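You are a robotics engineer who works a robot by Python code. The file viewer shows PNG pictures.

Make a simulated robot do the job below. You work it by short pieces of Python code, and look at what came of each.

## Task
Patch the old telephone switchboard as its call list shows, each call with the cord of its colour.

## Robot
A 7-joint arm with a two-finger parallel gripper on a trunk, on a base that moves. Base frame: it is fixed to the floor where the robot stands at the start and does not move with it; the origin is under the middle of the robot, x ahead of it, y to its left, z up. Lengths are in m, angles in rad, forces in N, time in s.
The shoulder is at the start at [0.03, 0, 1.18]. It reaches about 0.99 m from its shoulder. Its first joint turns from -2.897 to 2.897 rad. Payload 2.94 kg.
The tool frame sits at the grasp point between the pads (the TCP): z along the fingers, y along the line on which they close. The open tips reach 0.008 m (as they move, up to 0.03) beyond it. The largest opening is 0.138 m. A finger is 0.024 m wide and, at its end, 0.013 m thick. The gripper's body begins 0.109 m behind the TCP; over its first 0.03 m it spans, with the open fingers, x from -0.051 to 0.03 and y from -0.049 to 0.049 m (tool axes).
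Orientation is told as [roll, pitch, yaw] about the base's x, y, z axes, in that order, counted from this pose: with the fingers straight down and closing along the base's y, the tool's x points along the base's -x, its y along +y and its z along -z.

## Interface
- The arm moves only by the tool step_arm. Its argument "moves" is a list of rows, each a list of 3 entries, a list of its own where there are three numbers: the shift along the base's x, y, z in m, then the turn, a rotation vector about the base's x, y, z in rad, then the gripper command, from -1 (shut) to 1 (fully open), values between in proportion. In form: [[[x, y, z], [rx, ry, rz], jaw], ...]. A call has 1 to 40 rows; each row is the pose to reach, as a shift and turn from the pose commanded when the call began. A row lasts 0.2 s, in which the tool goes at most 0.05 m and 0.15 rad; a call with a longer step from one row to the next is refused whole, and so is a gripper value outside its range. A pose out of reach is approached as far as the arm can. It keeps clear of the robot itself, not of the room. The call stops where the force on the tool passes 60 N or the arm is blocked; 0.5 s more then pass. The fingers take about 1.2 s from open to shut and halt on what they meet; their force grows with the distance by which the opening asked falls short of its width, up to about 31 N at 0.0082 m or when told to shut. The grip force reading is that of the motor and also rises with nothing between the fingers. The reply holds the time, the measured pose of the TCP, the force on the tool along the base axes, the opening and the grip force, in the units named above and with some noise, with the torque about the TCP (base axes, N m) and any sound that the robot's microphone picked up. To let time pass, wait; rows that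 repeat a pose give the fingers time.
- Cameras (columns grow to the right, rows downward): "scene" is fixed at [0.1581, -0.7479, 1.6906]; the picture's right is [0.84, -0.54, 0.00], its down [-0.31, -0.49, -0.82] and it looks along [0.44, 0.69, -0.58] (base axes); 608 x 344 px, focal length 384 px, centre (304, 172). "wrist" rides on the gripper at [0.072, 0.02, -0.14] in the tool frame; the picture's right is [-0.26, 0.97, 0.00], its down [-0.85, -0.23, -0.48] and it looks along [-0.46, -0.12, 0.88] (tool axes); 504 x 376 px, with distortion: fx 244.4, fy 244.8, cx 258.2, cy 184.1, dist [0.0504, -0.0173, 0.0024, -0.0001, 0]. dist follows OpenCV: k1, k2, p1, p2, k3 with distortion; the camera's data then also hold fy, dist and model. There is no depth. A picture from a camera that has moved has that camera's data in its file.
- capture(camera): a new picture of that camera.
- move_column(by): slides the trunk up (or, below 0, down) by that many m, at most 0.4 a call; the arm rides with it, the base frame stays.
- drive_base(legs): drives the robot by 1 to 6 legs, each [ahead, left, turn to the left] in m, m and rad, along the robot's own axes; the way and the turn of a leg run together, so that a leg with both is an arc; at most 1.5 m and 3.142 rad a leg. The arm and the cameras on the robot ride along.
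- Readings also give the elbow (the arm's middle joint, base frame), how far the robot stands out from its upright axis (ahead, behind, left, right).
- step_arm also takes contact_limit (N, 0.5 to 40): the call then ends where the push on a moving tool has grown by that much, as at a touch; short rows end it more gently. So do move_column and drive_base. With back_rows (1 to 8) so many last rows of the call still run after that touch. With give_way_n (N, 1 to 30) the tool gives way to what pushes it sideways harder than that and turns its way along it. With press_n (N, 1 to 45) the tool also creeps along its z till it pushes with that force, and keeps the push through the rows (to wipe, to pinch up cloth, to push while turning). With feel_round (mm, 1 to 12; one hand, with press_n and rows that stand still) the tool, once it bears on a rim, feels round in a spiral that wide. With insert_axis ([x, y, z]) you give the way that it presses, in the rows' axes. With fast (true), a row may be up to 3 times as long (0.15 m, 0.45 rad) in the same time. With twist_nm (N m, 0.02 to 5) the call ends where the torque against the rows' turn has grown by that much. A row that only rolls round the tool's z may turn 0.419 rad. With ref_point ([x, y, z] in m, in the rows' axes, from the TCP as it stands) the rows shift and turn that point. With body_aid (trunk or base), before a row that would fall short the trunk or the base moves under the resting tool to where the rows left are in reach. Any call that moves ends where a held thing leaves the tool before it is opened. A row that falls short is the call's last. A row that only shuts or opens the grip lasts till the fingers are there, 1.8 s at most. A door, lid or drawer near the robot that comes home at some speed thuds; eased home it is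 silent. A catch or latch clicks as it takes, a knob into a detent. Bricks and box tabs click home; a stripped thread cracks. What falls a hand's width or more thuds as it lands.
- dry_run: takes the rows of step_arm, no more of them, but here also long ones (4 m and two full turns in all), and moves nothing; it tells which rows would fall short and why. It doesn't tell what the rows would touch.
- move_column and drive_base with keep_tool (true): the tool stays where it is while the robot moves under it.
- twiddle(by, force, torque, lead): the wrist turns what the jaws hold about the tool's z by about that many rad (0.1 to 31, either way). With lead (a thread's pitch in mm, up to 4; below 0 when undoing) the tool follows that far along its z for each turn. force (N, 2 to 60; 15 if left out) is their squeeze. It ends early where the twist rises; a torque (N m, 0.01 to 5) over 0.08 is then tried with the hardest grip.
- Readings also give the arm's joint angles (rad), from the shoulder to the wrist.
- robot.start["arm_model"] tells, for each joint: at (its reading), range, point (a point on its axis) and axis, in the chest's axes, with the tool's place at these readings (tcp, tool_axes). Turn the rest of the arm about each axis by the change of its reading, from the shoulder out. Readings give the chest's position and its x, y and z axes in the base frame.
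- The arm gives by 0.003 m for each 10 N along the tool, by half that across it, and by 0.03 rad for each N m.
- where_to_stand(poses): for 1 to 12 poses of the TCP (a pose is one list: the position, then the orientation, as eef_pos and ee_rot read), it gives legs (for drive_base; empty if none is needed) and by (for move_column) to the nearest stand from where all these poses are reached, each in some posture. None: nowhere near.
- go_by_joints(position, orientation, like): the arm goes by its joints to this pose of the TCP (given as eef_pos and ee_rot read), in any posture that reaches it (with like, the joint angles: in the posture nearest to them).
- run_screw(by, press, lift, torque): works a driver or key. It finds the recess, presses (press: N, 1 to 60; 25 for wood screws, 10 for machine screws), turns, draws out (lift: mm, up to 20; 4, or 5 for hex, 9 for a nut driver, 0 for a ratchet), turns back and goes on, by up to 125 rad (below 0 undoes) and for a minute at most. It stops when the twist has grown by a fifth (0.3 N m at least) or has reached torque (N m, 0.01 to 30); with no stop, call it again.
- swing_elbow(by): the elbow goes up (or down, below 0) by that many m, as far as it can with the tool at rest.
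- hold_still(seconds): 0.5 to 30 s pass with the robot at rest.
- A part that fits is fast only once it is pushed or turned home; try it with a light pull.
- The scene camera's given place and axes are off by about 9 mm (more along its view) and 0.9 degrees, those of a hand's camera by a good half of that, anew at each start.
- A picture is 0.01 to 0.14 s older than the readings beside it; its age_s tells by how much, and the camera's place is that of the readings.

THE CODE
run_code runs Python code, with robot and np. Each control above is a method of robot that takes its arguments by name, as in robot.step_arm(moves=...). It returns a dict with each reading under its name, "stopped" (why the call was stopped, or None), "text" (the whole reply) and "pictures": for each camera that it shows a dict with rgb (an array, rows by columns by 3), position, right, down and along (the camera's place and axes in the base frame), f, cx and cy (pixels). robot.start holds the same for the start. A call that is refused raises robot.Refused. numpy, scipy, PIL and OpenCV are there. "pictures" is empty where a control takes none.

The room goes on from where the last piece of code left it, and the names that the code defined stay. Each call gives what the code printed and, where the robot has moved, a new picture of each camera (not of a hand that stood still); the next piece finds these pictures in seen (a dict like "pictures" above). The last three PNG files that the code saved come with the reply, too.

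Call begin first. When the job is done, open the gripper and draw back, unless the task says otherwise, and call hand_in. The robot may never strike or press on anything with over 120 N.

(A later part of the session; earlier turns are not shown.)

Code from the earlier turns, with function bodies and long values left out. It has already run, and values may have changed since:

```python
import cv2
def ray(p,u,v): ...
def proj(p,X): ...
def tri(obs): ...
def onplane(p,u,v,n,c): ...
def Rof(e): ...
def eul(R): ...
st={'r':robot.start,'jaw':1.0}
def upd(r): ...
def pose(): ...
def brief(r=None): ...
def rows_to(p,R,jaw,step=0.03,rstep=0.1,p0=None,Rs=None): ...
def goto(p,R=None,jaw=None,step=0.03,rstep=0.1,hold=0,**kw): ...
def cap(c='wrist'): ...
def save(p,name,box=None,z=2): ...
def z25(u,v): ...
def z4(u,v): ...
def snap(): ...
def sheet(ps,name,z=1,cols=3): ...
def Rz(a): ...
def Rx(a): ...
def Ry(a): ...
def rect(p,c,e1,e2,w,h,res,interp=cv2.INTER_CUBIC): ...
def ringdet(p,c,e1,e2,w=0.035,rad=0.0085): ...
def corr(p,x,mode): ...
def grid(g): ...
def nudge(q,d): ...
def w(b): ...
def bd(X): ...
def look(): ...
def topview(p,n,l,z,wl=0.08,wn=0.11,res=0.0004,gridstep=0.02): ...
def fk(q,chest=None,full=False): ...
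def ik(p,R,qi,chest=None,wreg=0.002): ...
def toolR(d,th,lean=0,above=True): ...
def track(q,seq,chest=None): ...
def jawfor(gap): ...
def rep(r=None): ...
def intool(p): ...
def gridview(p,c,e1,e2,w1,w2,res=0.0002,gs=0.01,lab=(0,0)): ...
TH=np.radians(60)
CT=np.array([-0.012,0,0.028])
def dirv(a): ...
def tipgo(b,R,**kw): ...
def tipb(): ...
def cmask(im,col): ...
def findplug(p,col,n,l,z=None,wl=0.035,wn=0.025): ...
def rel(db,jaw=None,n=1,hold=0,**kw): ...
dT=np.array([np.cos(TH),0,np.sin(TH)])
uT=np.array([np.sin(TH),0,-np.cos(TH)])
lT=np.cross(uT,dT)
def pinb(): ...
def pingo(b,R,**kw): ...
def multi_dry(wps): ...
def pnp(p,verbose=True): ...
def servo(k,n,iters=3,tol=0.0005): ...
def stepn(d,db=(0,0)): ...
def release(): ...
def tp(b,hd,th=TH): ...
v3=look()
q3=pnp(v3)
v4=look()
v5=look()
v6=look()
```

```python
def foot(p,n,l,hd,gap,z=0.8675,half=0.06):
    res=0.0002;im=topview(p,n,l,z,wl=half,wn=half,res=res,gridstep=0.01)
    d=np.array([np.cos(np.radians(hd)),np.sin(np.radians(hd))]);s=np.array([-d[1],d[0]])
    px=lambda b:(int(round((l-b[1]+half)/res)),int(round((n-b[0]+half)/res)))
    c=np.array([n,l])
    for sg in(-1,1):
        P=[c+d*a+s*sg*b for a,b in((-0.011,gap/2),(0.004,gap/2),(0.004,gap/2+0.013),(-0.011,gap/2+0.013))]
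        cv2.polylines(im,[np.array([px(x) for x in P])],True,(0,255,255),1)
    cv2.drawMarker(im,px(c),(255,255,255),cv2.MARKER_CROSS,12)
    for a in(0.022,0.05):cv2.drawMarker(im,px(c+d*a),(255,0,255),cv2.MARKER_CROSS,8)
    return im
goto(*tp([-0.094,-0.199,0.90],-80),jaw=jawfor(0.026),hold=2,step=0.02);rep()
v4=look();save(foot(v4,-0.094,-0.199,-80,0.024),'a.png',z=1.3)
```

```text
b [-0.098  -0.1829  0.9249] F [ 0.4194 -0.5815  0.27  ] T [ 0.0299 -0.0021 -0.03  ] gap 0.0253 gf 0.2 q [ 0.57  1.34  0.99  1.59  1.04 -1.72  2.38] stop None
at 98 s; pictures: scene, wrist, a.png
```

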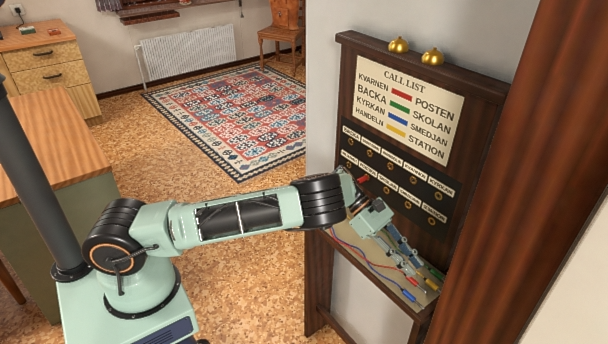

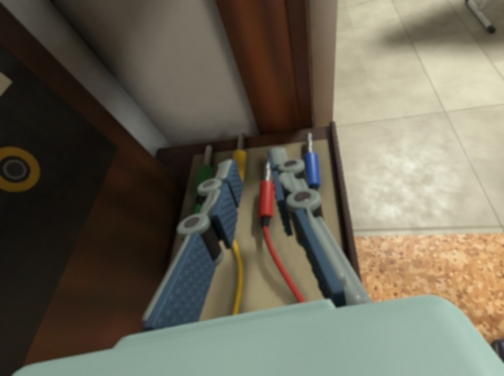

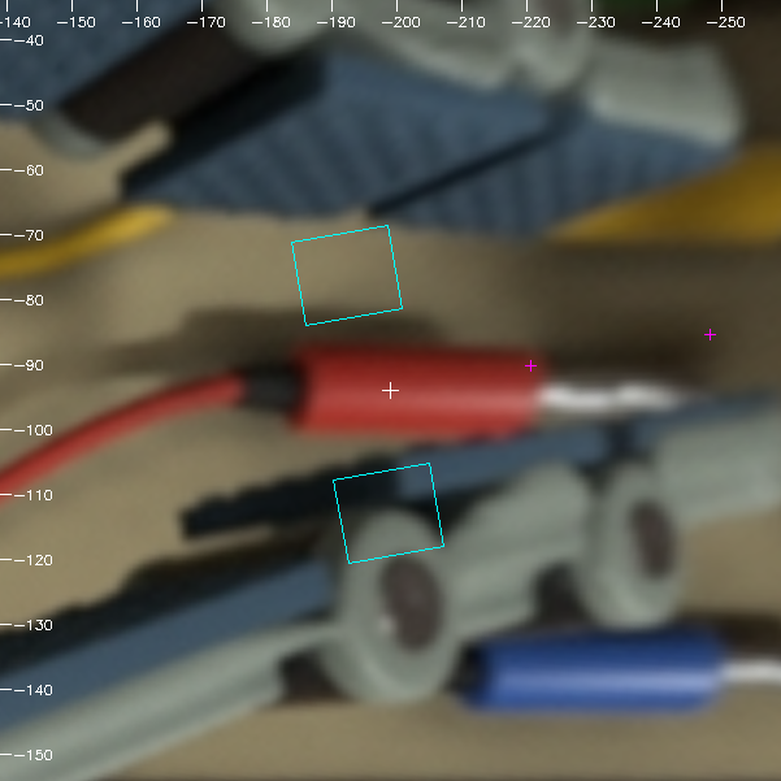

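```python
def grasp(n,l,hd,gap,th=None):
    th=th or TH
    goto(*tp([n,l,0.88],hd,th),jaw=jawfor(gap),hold=2,step=0.01,contact_limit=4);rep();print(tipb())
    if st['r']['stopped']: return False
    goto(*tp([n,l,0.857],hd,th),step=0.002,contact_limit=3);rep();t=tipb();print(t)
    a=look()
    if t[2]>0.8625: print('touched high');save(a,'a.png',(150,80,370,300),4);return False
    rel([0,0,0.0012],hold=1)
    rel([0,0,0],jaw=-1,hold=2);rep();print(tipb());st['gz']=tipb()[2]
    b=look()
    rel([0,0,0.02],n=4,hold=2,contact_limit=8);rep()
    c=look()
    sheet([x['rgb'][90:290,160:360] for x in (a,b,c)],'a.png',cols=3,z=2.7)
    save(inhand(c),'b.png',z=1)
    return True
def inhand(v): return gridview(intool(v),CT+uT*0.0065+dT*0.02,-lT,-dT,0.02,0.05,res=0.00012,lab=(0,-20))
grasp(-0.094,-0.200,-80,0.024)
```

```text
b [-0.0987 -0.1809  0.9053] F [0.1019 0.0228 0.49  ] T [-0.0014 -0.0199  0.03  ] gap 0.0244 gf 0.0 q [ 0.56  1.38  0.96  1.57  1.02 -1.71  2.4 ] stop None
[-0.0954 -0.1988  0.8809]
STOPPED stopped in row 12: the force on the tool changed by as much as was asked; the commanded pose now lies on the row's line, as far along as the tool got
b [-0.0961 -0.1815  0.8849] F [ 0.1637 -0.513   0.8   ] T [-0.0029 -0.0399  0.04  ] gap 0.0244 gf 0.1 q [ 0.54  1.42  0.94  1.52  1.01 -1.7   2.41] stop stopped in row 12: the force on the tool changed by as much as was asked; the commanded pose now lies on the row's line, as far along as the tool got
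[-0.093  -0.1994  0.8605]
b [-0.0957 -0.1822  0.8859] F [ 0.0492  0.1268 -0.13  ] T [0.0314 0.0178 0.02  ] gap 0.0138 gf 30.7 q [ 0.54  1.41  0.94  1.53  1.01 -1.7   2.41] stop None
[-0.0926 -0.2002  0.8615]
b [-0.0969 -0.1815  0.9079] F [-0.3954 -0.0618 -0.25  ] T [-0.0021 -0.0299  0.02  ] gap 0.0138 gf 30.9 q [ 0.55  1.37  0.96  1.55  1.03 -1.71  2.4 ] stop None
at 105 s; pictures: scene, wrist, a.png, b.png
```

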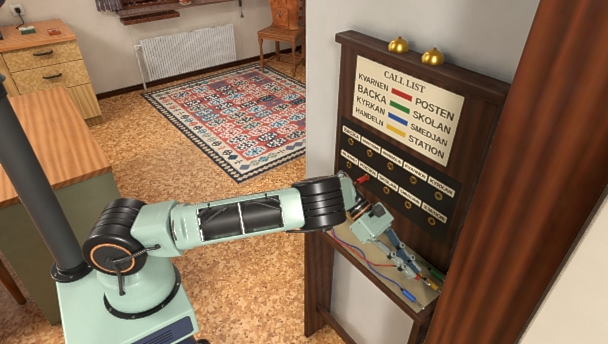

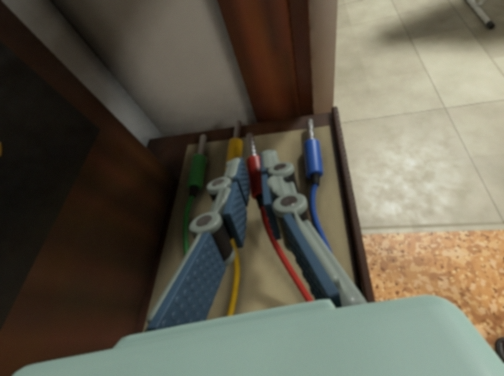

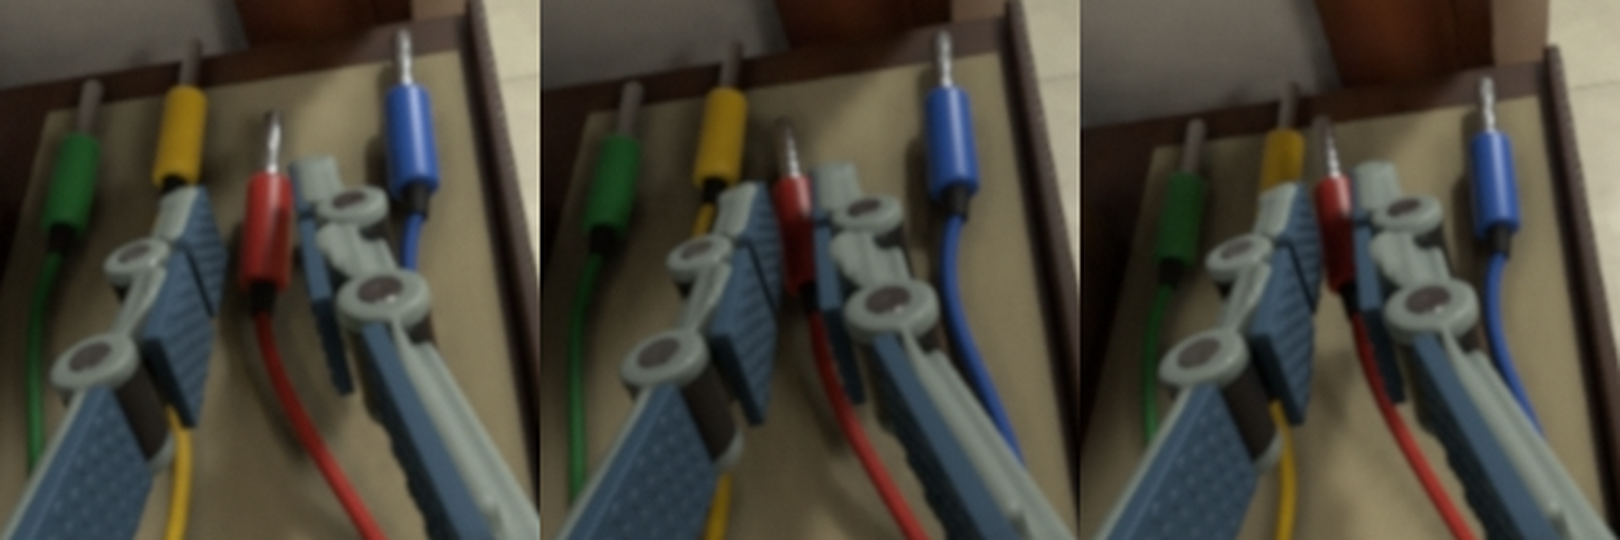

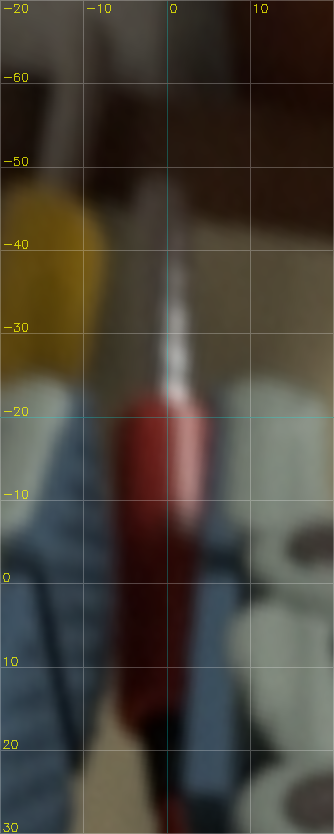

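```python
PIN=CT+uT*0.006+dT*0.048+lT*0.0007
def pp(b,hd):
    R=toolR(dirv(np.radians(hd)),TH);return w(b)-R@PIN,R
wp=[pp([-0.085,-0.22,0.96],-65),pp([-0.06,-0.15,1.04],-30),pp([-0.03,-0.08,1.08],0)]
multi_dry(wp)
for p,R in wp:
    r=goto(p,R,step=0.015,rstep=0.07,hold=1);rep()
    if r['stopped'] or np.linalg.norm(r['force'])>4:break
v=servo('T4',-0.012,iters=1)
save(inhand(v),'b.png',z=1);save(cap('scene'),'a.png',(300,130,470,320),6)
```

```text
every row is in reach
b [-0.1116 -0.1599  0.976 ] F [0.0358 0.4987 0.2   ] T [-0.0114 -0.0192  0.01  ] gap 0.0138 gf 30.5 q [ 0.7   1.17  1.03  1.91  0.97 -1.63  2.34] stop None
b [-0.1191 -0.1182  1.0591] F [ 0.5483 -0.7412  0.3   ] T [0.0306 0.0078 0.05  ] gap 0.0138 gf 30.9 q [ 1.08  0.88  1.23  2.3   0.74 -1.14  2.11] stop None
b [-0.0957 -0.0806  1.098 ] F [-0.3565 -0.7765  0.1   ] T [-0.0007 -0.01   -0.02  ] gap 0.0138 gf 30.9 q [ 1.36  0.83  1.33  2.24  0.55 -0.48  1.85] stop None
pnp ['T1', 'T2', 'T3', 'T4', 'T5'] [-0.0004  0.0002  0.001 ] [ 0.0008 -0.0003  0.0005] rms 0.04
pin [-0.0299 -0.0796  1.0805] err [ 0.0179 -0.0002 -0.0005] dir [ 1.      0.0025 -0.0029]
pnp ['T1', 'T2', 'T3', 'T4', 'T5'] [ 0.0002 -0.0004  0.0009] [ 0.0005 -0.0003  0.0008] rms 0.03
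pin [-0.0117 -0.0796  1.0798] err [-0.0003 -0.0002  0.0002] dir [ 1.      0.0016 -0.0029]
at 113 s; pictures: scene, wrist, b.png, a.png
```

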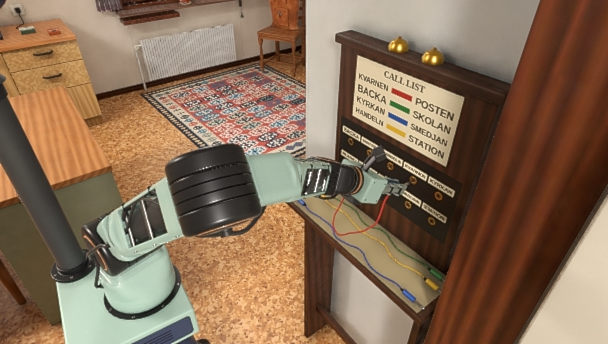

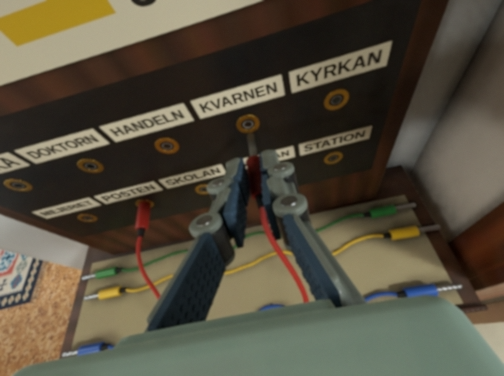

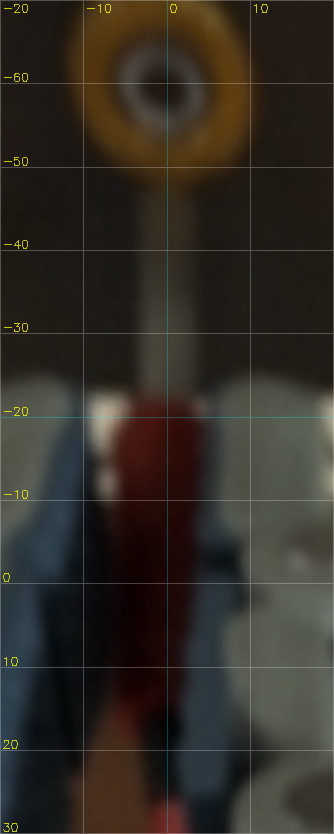

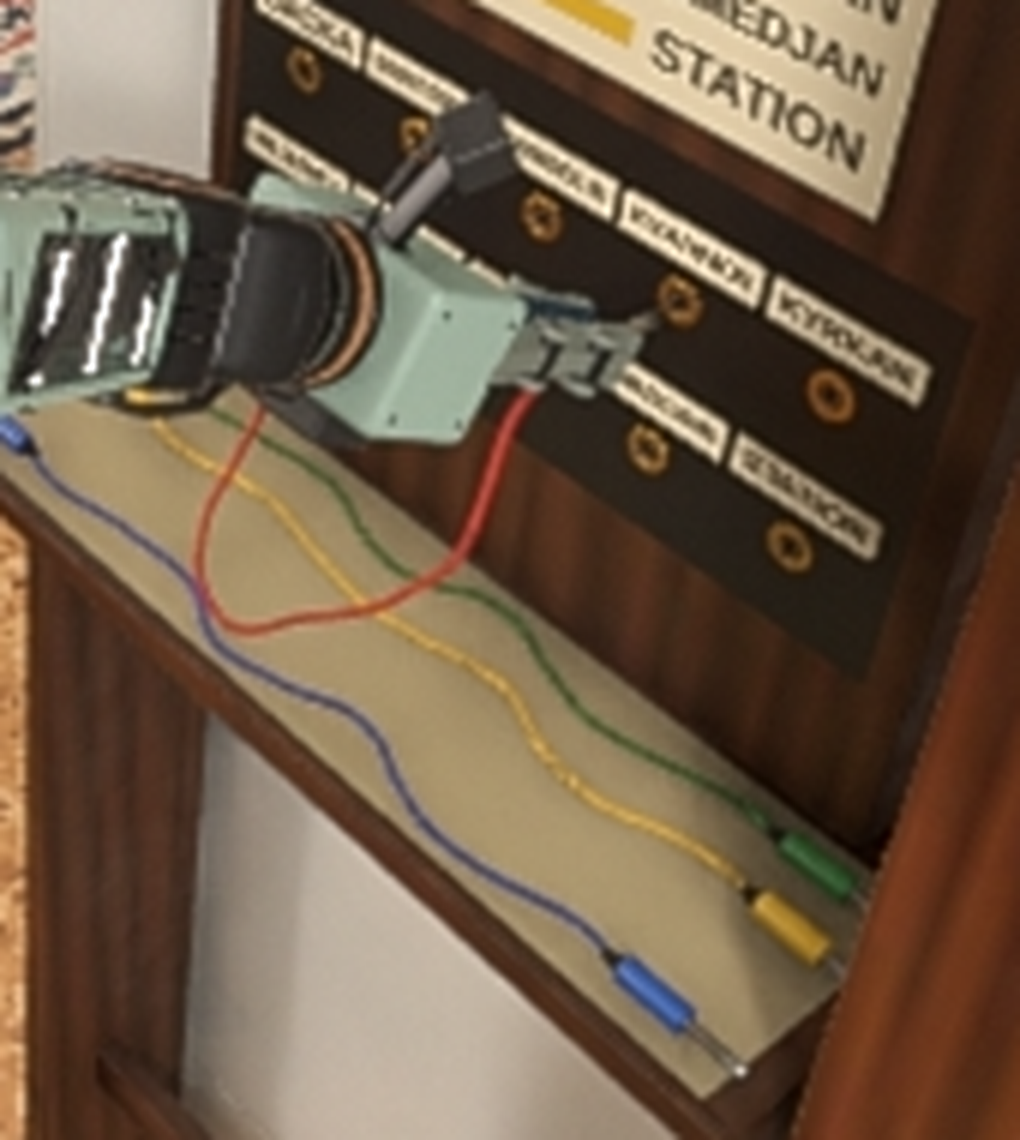

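```python
def enter(k):
    v=servo(k,-0.004,iters=1,tol=0.0006)
    rel([0.015,0,0],n=10,contact_limit=6);rep();print(pinb())
    v=look();save(inhand(v),'b.png',z=1)
    return (not st['r']['stopped']) and pinb()[0]>0.007
def home(maxn=0.037):
    snapd=False
    for i in range(20):
        F,ex=stepn(0.002,(float(np.clip(st.get('Fl',0)*0.0002,-.0005,.0005)),0))
        st['Fl']=F[1]
        snapd|=any('snap' in e or 'click' in e for e in ex)
        if F[0]<-16 or pinb()[0]>maxn: break
    st['Fl']=0
    top=pinb()[0]
    for i in range(14):
        F,_=stepn(-0.002 if F[0]<-6 else -0.001)
        if F[0]>1.5:break
    print('snap',snapd,'depth',top,'after pull',pinb()[0]);return snapd
if enter('T4'): home()
```

```text
pnp ['T1', 'T2', 'T3', 'T4', 'T5'] [ 0.0002 -0.0004  0.0009] [ 0.0006 -0.0003  0.0008] rms 0.03
pin [-0.0117 -0.0796  1.0798] err [ 0.0077 -0.0002  0.0002] dir [ 1.      0.0017 -0.0029]
pnp ['T2', 'T3', 'T4', 'T5'] [-0.0009 -0.0005  0.0003] [ 0.0007 -0.      0.0002] rms 0.06
pin [-0.004  -0.08    1.0798] err [0.     0.0002 0.0002] dir [ 1.      0.0011 -0.0032]
b [-0.0544 -0.0813  1.0986] F [-1.403   1.4041 -0.4   ] T [-0.0164  0.0513  0.11  ] gap 0.0138 gf 30.8 q [ 1.23  0.84  1.25  2.12  0.59 -0.44  1.82] stop None
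[ 0.0117 -0.0803  1.0799]
[ 0.0119 -0.0792  1.0808] [-3.1  1.5 -0.5] [-0.01  0.11  0.1 ] []
[ 0.014  -0.079   1.0785] [-2.3  1.4 -0.4] [0.03 0.04 0.07] []
[ 0.0155 -0.0787  1.0802] [-2.4  1.3 -0.2] [0.02 0.06 0.11] []
[ 0.0191 -0.0783  1.0797] [-3.4  1.   0.7] [0.01 0.07 0.04] []
[ 0.0186 -0.0796  1.08  ] [-4.5  0.6  0.2] [-0.01  0.06  0.03] []
[ 0.0207 -0.0797  1.0803] [-8.6  0.5  0.1] [0.02 0.19 0.02] []
[ 0.0207 -0.0788  1.079 ] [-9.7  0.4 -0.6] [-0.01  0.21  0.01] []
[ 0.0236 -0.0788  1.0799] [-7.8  0.6 -0.2] [0.01 0.19 0.02] []
[ 0.0257 -0.0788  1.0787] [-8.3  0.2 -0.2] [ 0.    0.15 -0.01] []
[ 0.0281 -0.0785  1.0796] [-8.3  0.2  0.3] [-0.02  0.16  0.02] []
[ 0.0293 -0.0799  1.0802] [-8.5 -0.2  0.1] [0.02 0.16 0.03] ['heard: snap']
[ 0.0295 -0.0798  1.0802] [-11.    0.3   1.2] [0.02 0.2  0.02] []
[ 0.0296 -0.0798  1.0801] [-15.6  -0.4   1.8] [-0.01  0.23  0.  ] []
[ 0.0297 -0.0798  1.0799] [-19.6  -0.4   2.1] [-0.01  0.33  0.02] []
[ 0.0297 -0.0798  1.0799] [-14.6  -0.1   0. ] [ 0.01  0.31 -0.03] []
[ 0.0297 -0.0797  1.08  ] [-11.5   0.9   0.3] [-0.01  0.25  0.02] []
[ 0.0297 -0.0795  1.0801] [-6.3  0.5  0.1] [-0.02  0.18  0.  ] []
[ 0.0297 -0.0795  1.0802] [-3.6  0.9 -0.2] [-0.02  0.15  0.06] []
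[ 0.0297 -0.0793  1.0803] [-0.5  0.7 -0.4] [0.02 0.08 0.01] []
[ 0.0297 -0.0797  1.0804] [ 1.7 -0.2  0. ] [-0.05  0.04  0.01] []
snap True depth 0.02968793727125107 after pull 0.02971009802049171
at 130 s; pictures: scene, wrist, b.png
```

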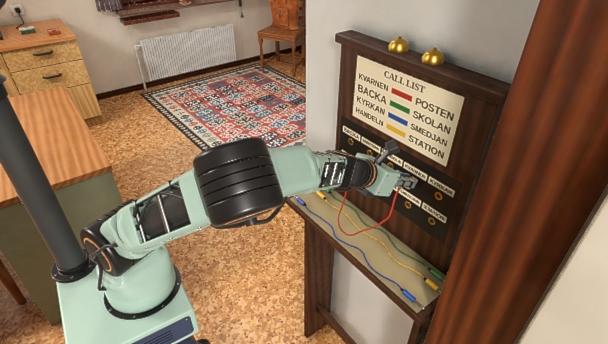

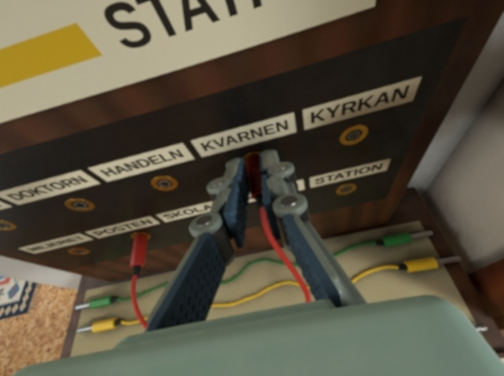

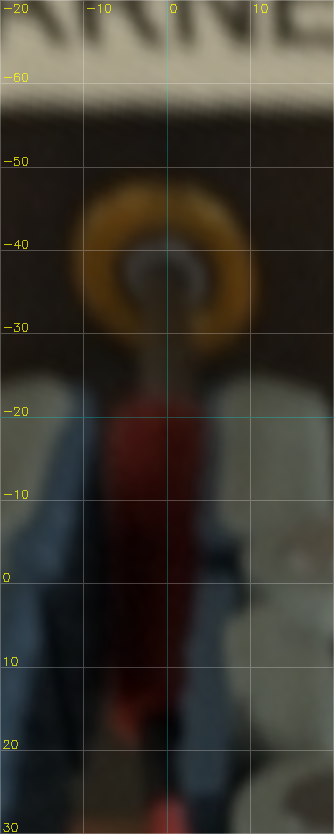

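```python
release()
goto(*tp([-0.15,0.0,1.07],0),jaw=jawfor(0.10),hold=2);rep()
v1=look();q1=pnp(v1);save(v1,'b.png',z=2.5);Sx=cap('scene');save(Sx,'a.png',(280,130,470,320),6)
```

```text
b [-0.0366 -0.0802  1.0985] F [ 0.2102 -0.0051  0.    ] T [ 0.0271 -0.042  -0.01  ] gap 0.0334 gf 0.0 q [ 1.17  0.86  1.22  2.06  0.61 -0.45  1.81] stop None
b [-0.1105 -0.0784  1.1571] F [ 0.0287  0.399  -1.3   ] T [0.0114 0.0192 0.04  ] gap 0.0334 gf 0.0 q [ 1.5   0.64  1.47  2.25  0.69 -0.33  1.87] stop None
b [-0.1688 -0.0006  1.0958] F [-0.4018 -0.0112  0.25  ] T [-0.0207 -0.0085  0.03  ] gap 0.099 gf 0.0 q [ 1.4   0.78  1.5   2.53  0.56 -0.73  2.  ] stop None
pnp ['T1', 'T2', 'T3', 'B3'] [-0.0004 -0.0009  0.0002] [ 0.0002  0.0001 -0.0003] rms 0.03
at 136 s; pictures: scene, wrist, b.png, a.png
```

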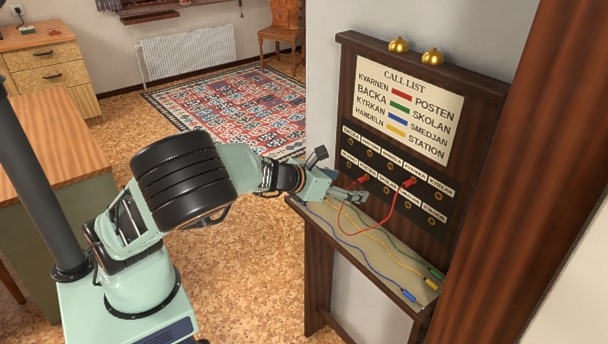

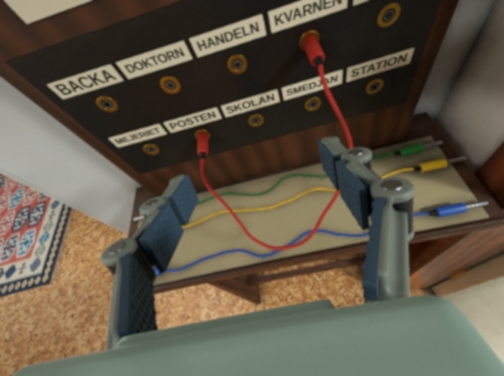

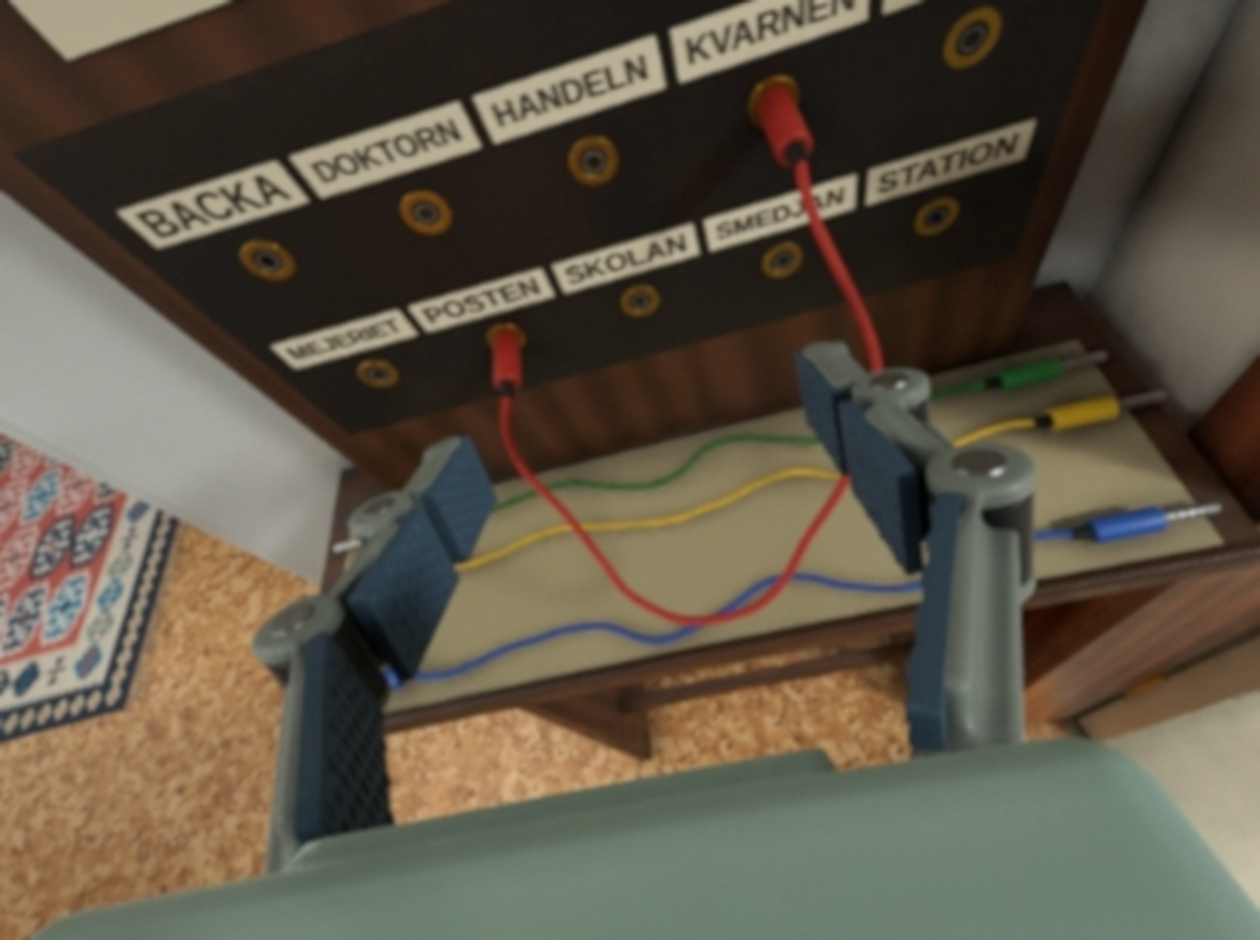

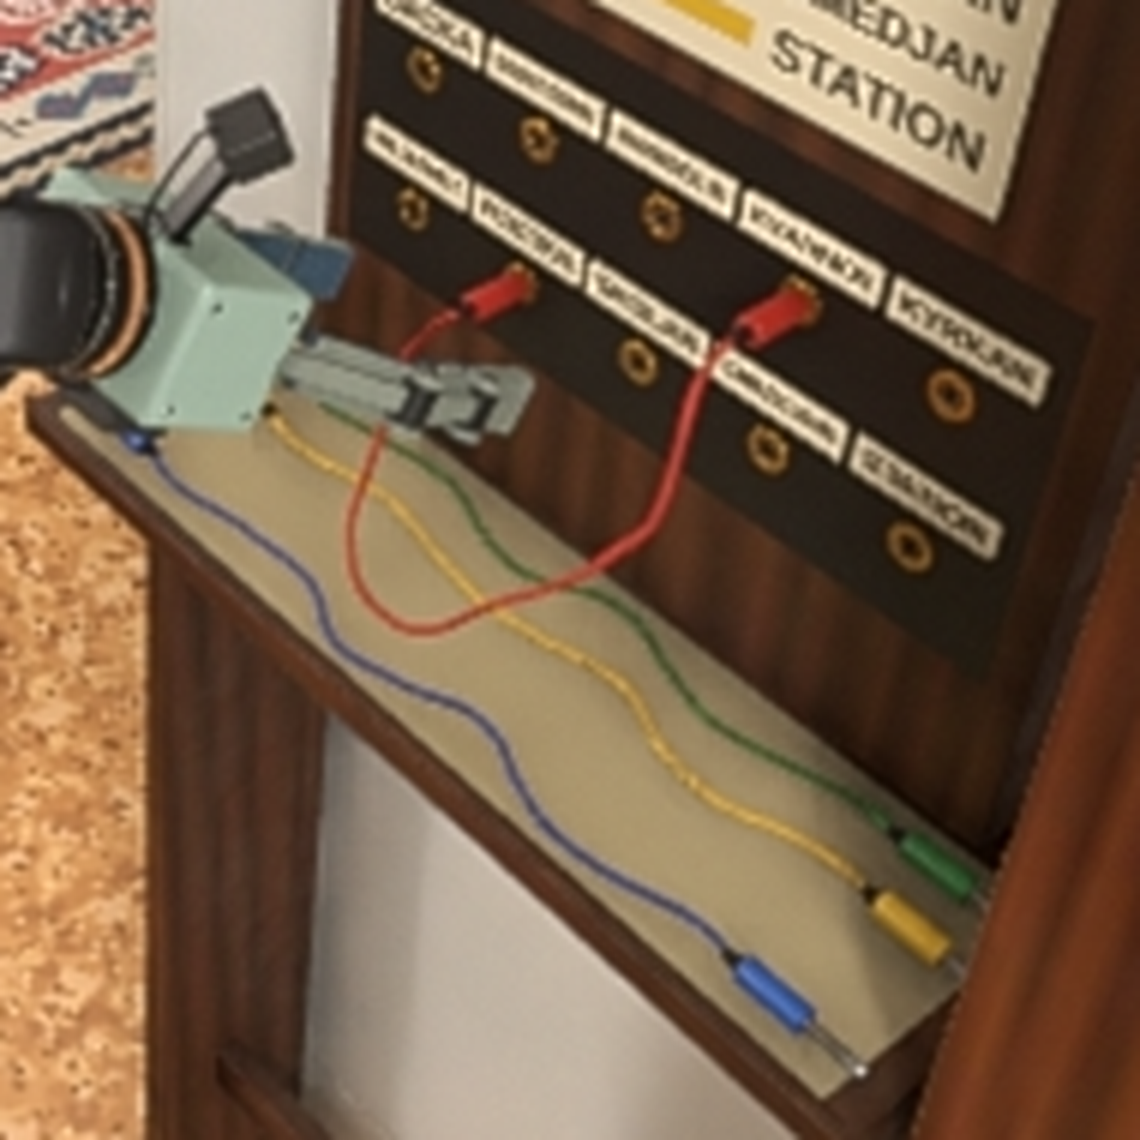

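```python
wp=[tp([-0.13,0.14,1.05],30),tp([-0.10,0.25,0.96],55),tp([-0.045,0.24,0.915],58)]
multi_dry(wp)
for p,R in wp:
    r=goto(p,R,jaw=jawfor(0.03),step=0.02,hold=1);rep()
    if r['stopped'] or np.linalg.norm(r['force'])>4:break
v4=look();save(foot(v4,-0.029,0.228,62,0.025),'a.png',z=1.3);save(cap('scene'),'b.png',(270,130,470,320),5)
```

```text
every row is in reach
b [-0.1457  0.1289  1.0747] F [-0.2353 -0.4844  0.2   ] T [-0.0085  0.0207 -0.01  ] gap 0.0303 gf 0.1 q [ 1.17  0.93  1.38  2.38  0.37 -0.38  1.79] stop None
b [-0.1107  0.2359  0.9834] F [-0.0926  0.1069  0.1   ] T [-0.0029 -0.0399 -0.01  ] gap 0.0303 gf 0.0 q [ 0.83  1.22  1.15  2.04  0.18 -0.05  1.58] stop None
b [-0.0544  0.2254  0.939 ] F [-0.1279  1.0118  1.    ] T [ 0.0071 -0.0406  0.    ] gap 0.0303 gf 0.1 q [0.73 1.34 1.07 1.76 0.14 0.13 1.51] stop None
at 141 s; pictures: scene, wrist, a.png, b.png
```

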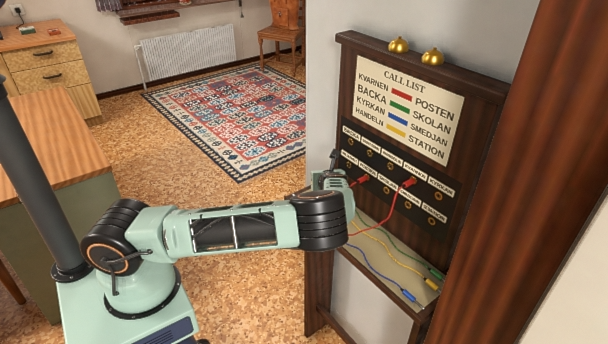

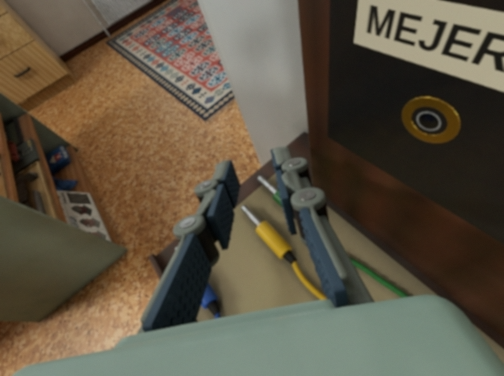

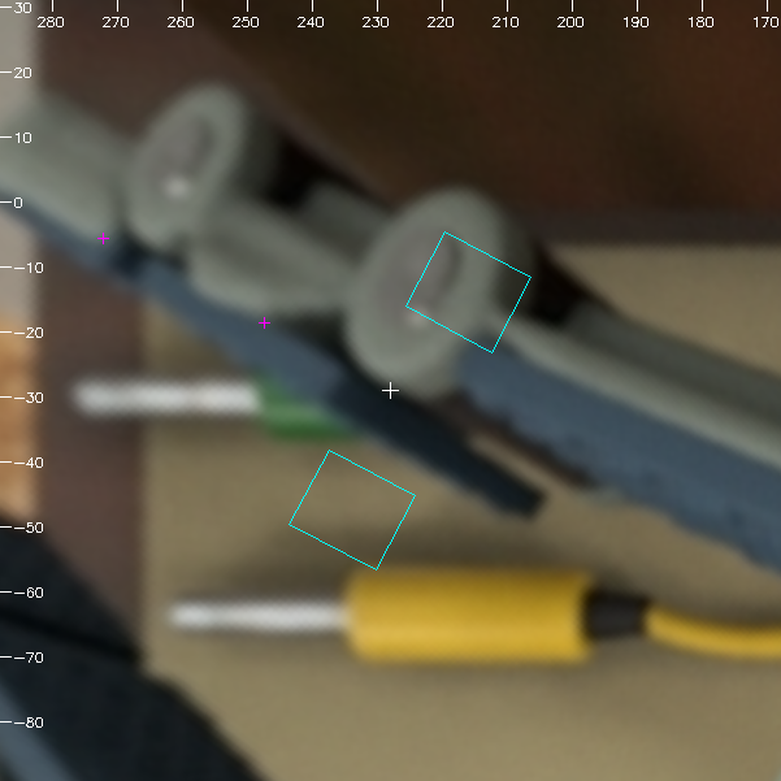

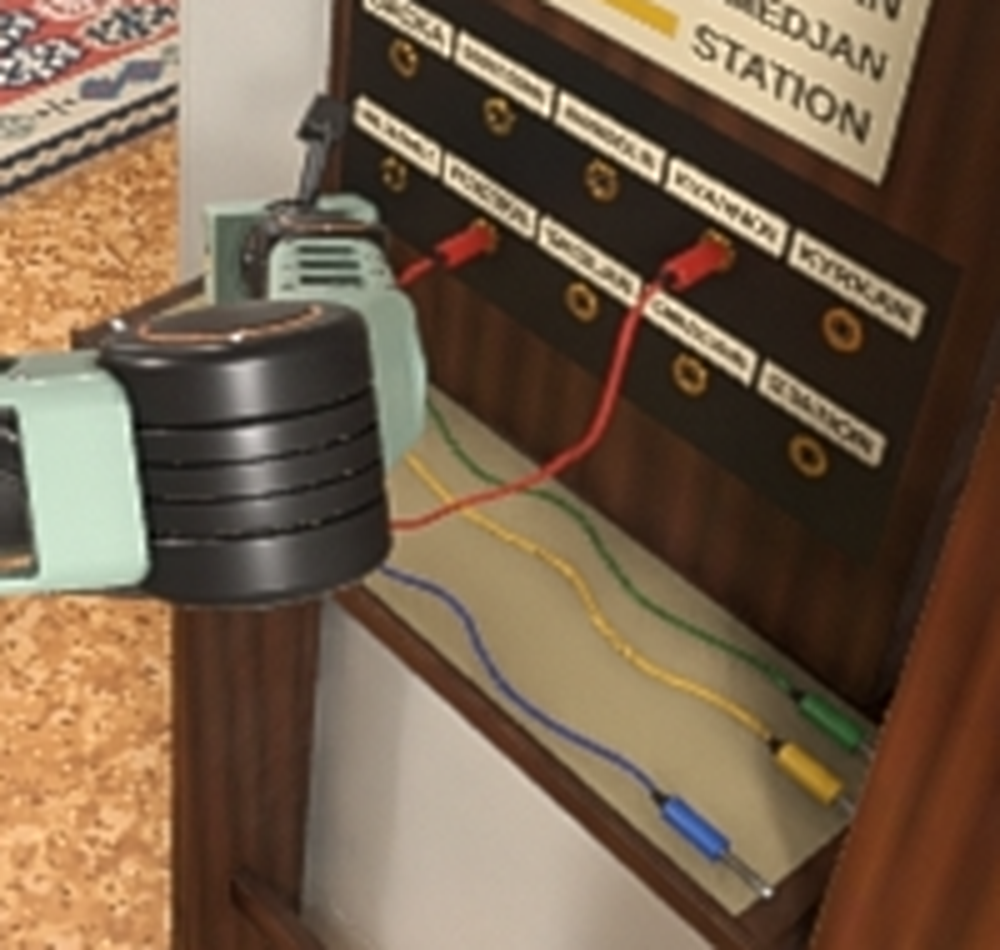

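```python
goto(*tp([-0.034,0.233,0.888],63),jaw=jawfor(0.025),hold=2,step=0.008,contact_limit=4);rep();print(tipb())
if not st['r']['stopped']:
    goto(*tp([-0.030,0.230,0.88],63),hold=2,step=0.004,contact_limit=4);rep();print(tipb())
v4=look();save(foot(v4,*tipb()[:2],63,0.025),'a.png',z=1.3)
```

```text
b [-0.042   0.2162  0.9121] F [-0.3588  0.7276  0.16  ] T [-0.0506 -0.0064 -0.1   ] gap 0.0253 gf 0.1 q [0.7  1.42 1.05 1.62 0.07 0.29 1.49] stop None
[-0.0336  0.2323  0.8877]
b [-0.0389  0.2143  0.9061] F [-0.9295  0.5981  0.87  ] T [-0.1646 -0.0584 -0.14  ] gap 0.0253 gf 0.0 q [0.69 1.43 1.04 1.58 0.06 0.31 1.48] stop None
[-0.0308  0.2305  0.8817]
at 144 s; pictures: scene, wrist, a.png
```

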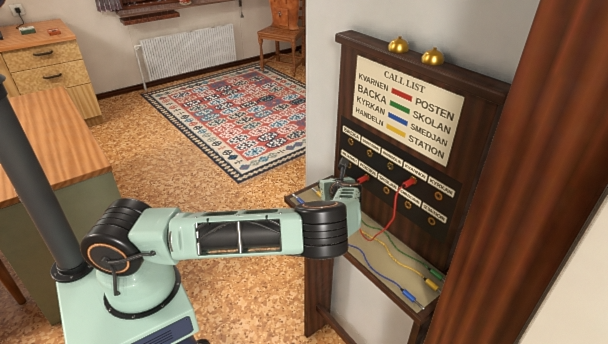

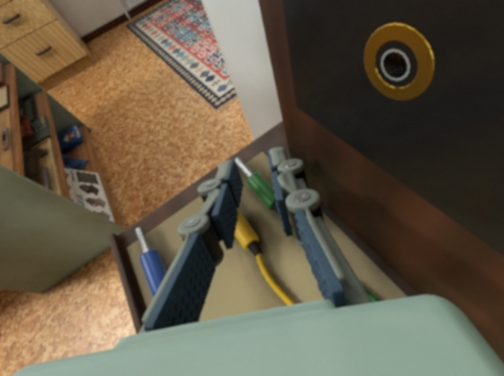

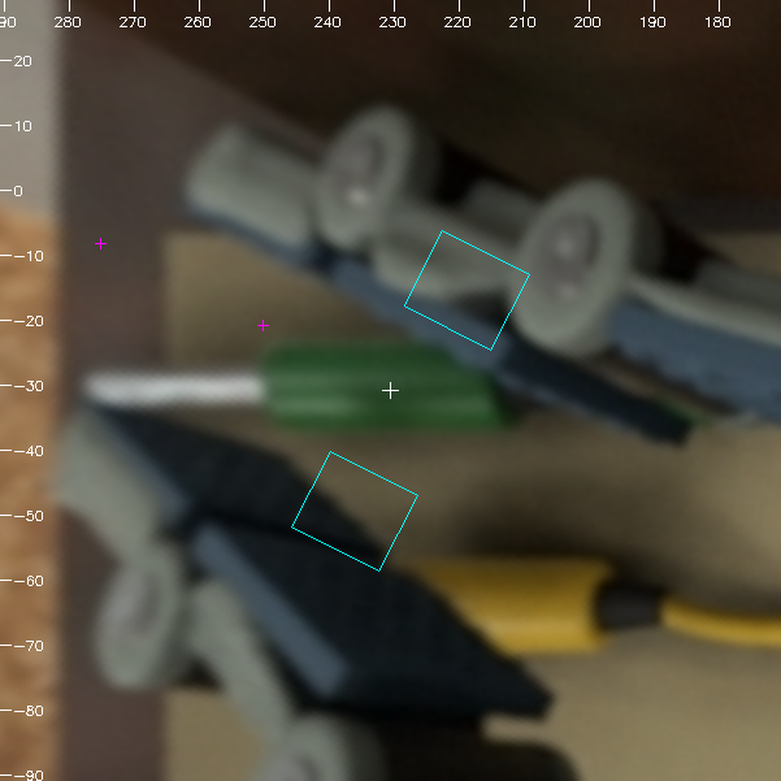

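```python
rel([0.0015,-0.001,-0.008],n=4,hold=2,contact_limit=3);rep();print(tipb())
if not st['r']['stopped']:
    rel([0,0,-0.017],n=9,contact_limit=3);rep();print(tipb())
v4=look();save(foot(v4,*tipb()[:2],63,0.025),'a.png',z=1.3);save(v4,'b.png',(150,80,370,300),4)
```

```text
b [-0.0373  0.2131  0.8971] F [-1.0387  0.3353  1.29  ] T [-0.1347 -0.0605 -0.15  ] gap 0.0253 gf 0.1 q [0.69 1.45 1.04 1.57 0.06 0.31 1.47] stop None
[-0.0291  0.2294  0.8726]
b [-0.037   0.2129  0.8869] F [-0.7836  0.2568 -0.2   ] T [-0.0392 -0.1275 -0.18  ] gap 0.0253 gf 0.1 q [0.69 1.47 1.03 1.56 0.06 0.3  1.45] stop stopped in row 8: the force on the tool changed by as much as was asked; the commanded pose now lies on the row's line, as far along as the tool got
[-0.0285  0.2291  0.8625]
at 148 s; pictures: scene, wrist, a.png, b.png
```

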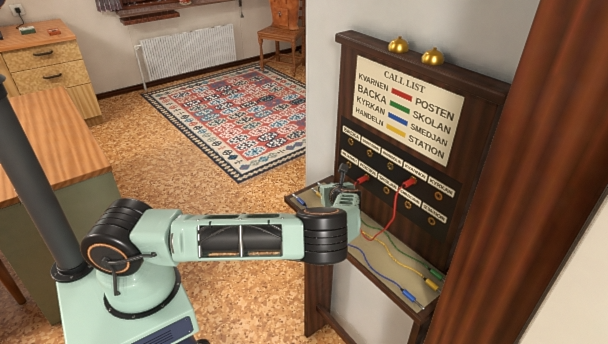

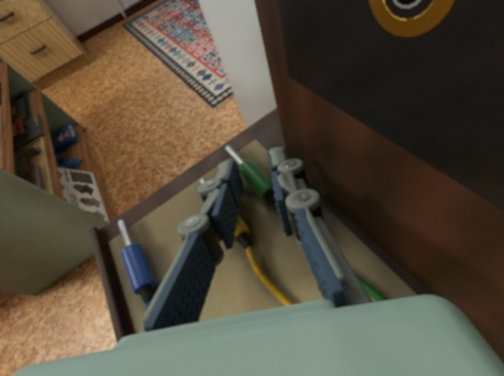

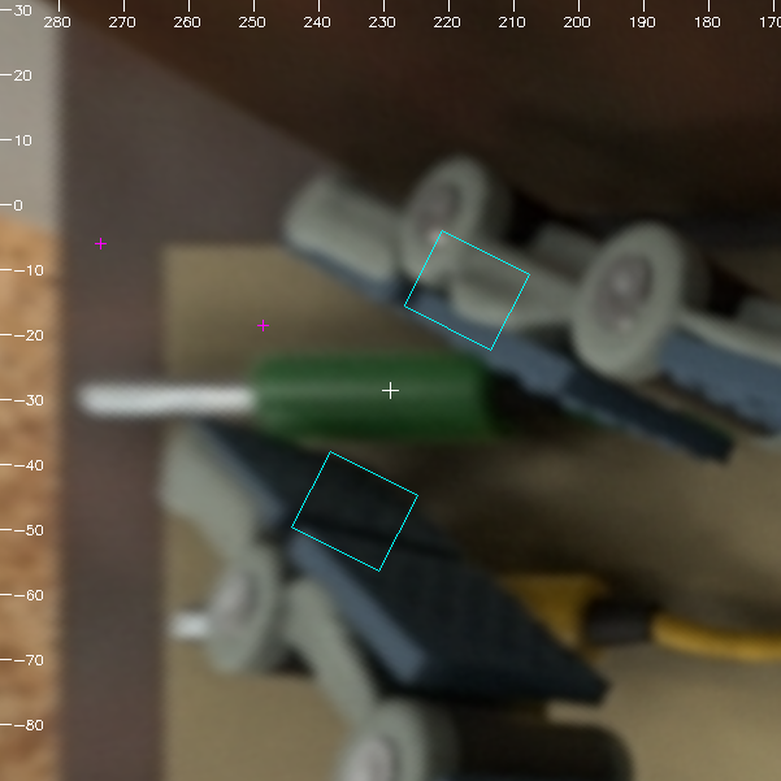

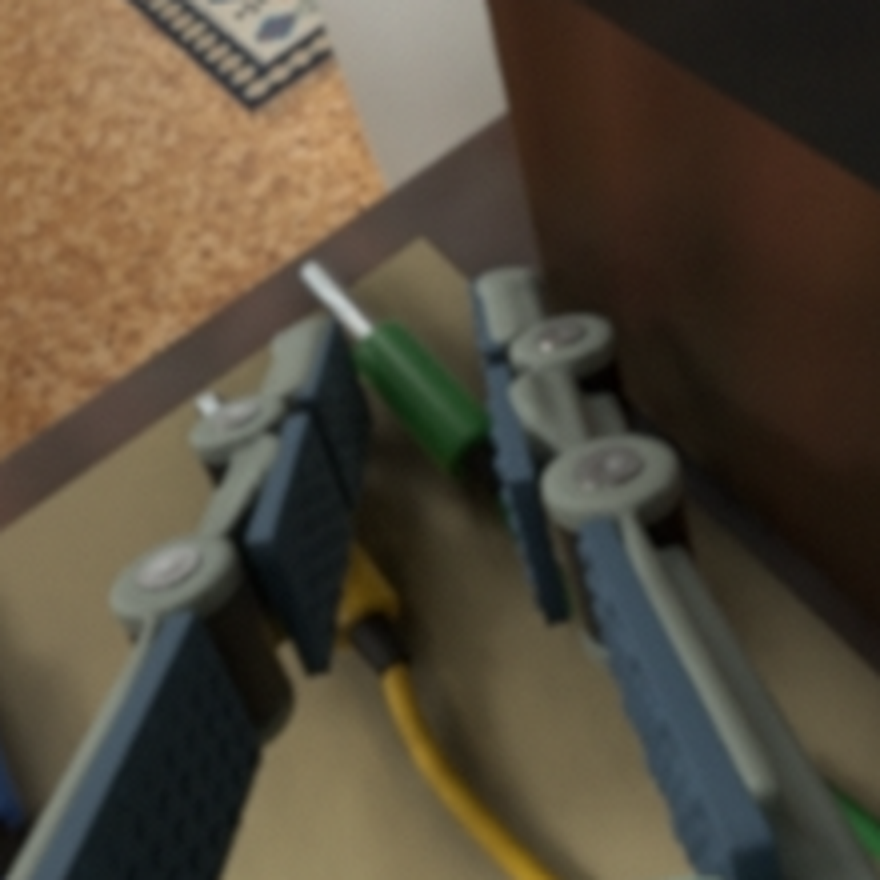

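```python
rel([0,0,0.0005],jaw=jawfor(0.021),hold=2);rep()
rel([0,0,0],jaw=jawfor(0.017),hold=3);rep()
a=look()
rel([0,0,-0.006],n=4,contact_limit=2.5);rep();print(tipb())
b=look()
sheet([x['rgb'][90:290,160:360] for x in (a,b)],'a.png',cols=2,z=3.5)
```

```text
b [-0.0371  0.2128  0.8873] F [-1.4084  0.4921 -0.42  ] T [ 0.0007 -0.1304 -0.19  ] gap 0.021 gf 0.0 q [0.69 1.48 1.03 1.56 0.06 0.31 1.45] stop None
b [-0.0367  0.213   0.8883] F [-1.437   0.2335  1.28  ] T [ 0.0355 -0.2031 -0.2   ] gap 0.0151 gf 1.6 q [0.69 1.48 1.03 1.56 0.06 0.32 1.45] stop None
b [-0.0373  0.2135  0.8883] F [-0.9759  0.3709  0.1   ] T [ 0.0028 -0.1005 -0.22  ] gap 0.0171 gf 0.1 q [0.68 1.48 1.03 1.56 0.06 0.31 1.45] stop stopped in row 3: the force on the tool changed by as much as was asked; the commanded pose now lies on the row's line, as far along as the tool got
[-0.029   0.2298  0.8639]
at 151 s; pictures: scene, wrist, a.png
```

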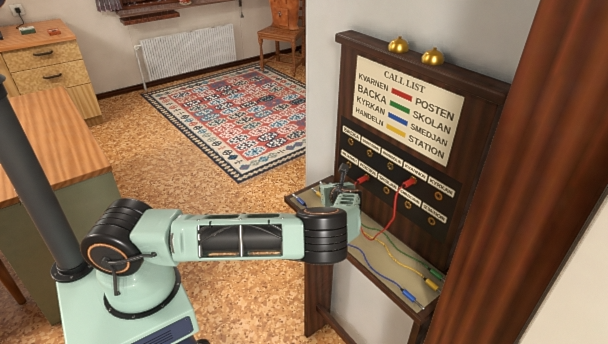

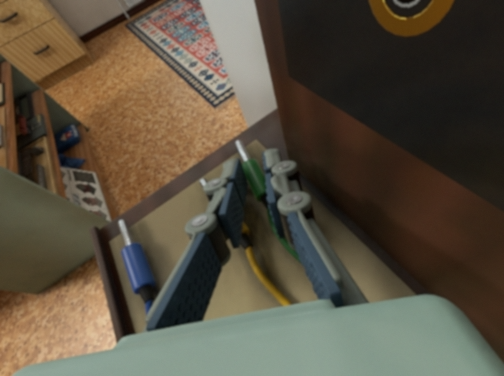

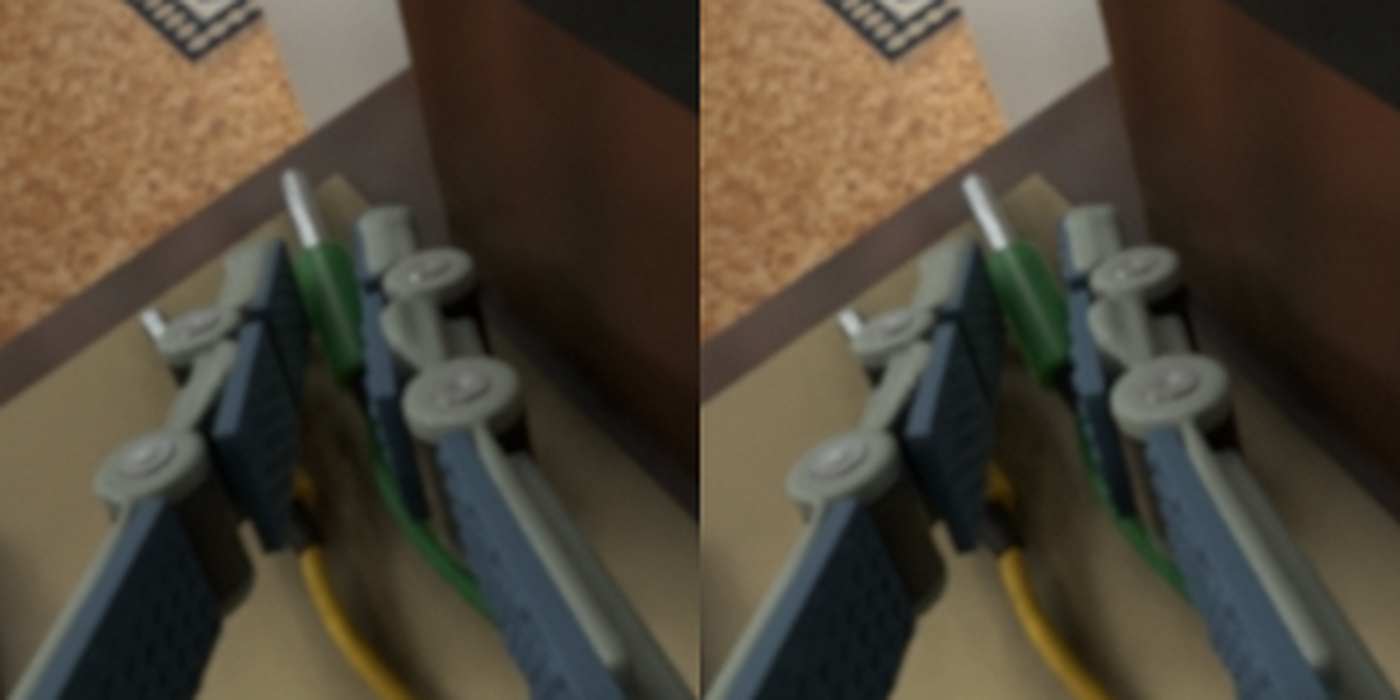

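```python
rel([0,0,0.002],hold=1)
rel([0.0045,0.0,0],n=3,hold=1,contact_limit=2.5);rep();print(tipb())
rel([0,0,-0.009],n=6,contact_limit=3.5);rep();print(tipb())
b=look()
sheet([b['rgb'][90:290,160:360]],'a.png',cols=1,z=4)
```

```text
b [-0.0343  0.2145  0.8878] F [-2.9422  0.9131 -0.7   ] T [ 0.1317 -0.2601 -0.4   ] gap 0.0171 gf 0.1 q [0.68 1.48 1.04 1.55 0.06 0.31 1.44] stop None
[-0.0259  0.2309  0.8635]
b [-0.0335  0.2136  0.8848] F [-1.5033  0.0077  0.1   ] T [-0.082  -0.1645 -0.22  ] gap 0.0171 gf 0.4 q [0.68 1.48 1.03 1.55 0.06 0.3  1.44] stop stopped in row 5: the force on the tool changed by as much as was asked; the commanded pose now lies on the row's line, as far along as the tool got
[-0.025   0.2297  0.8604]
at 155 s; pictures: scene, wrist, a.png
```

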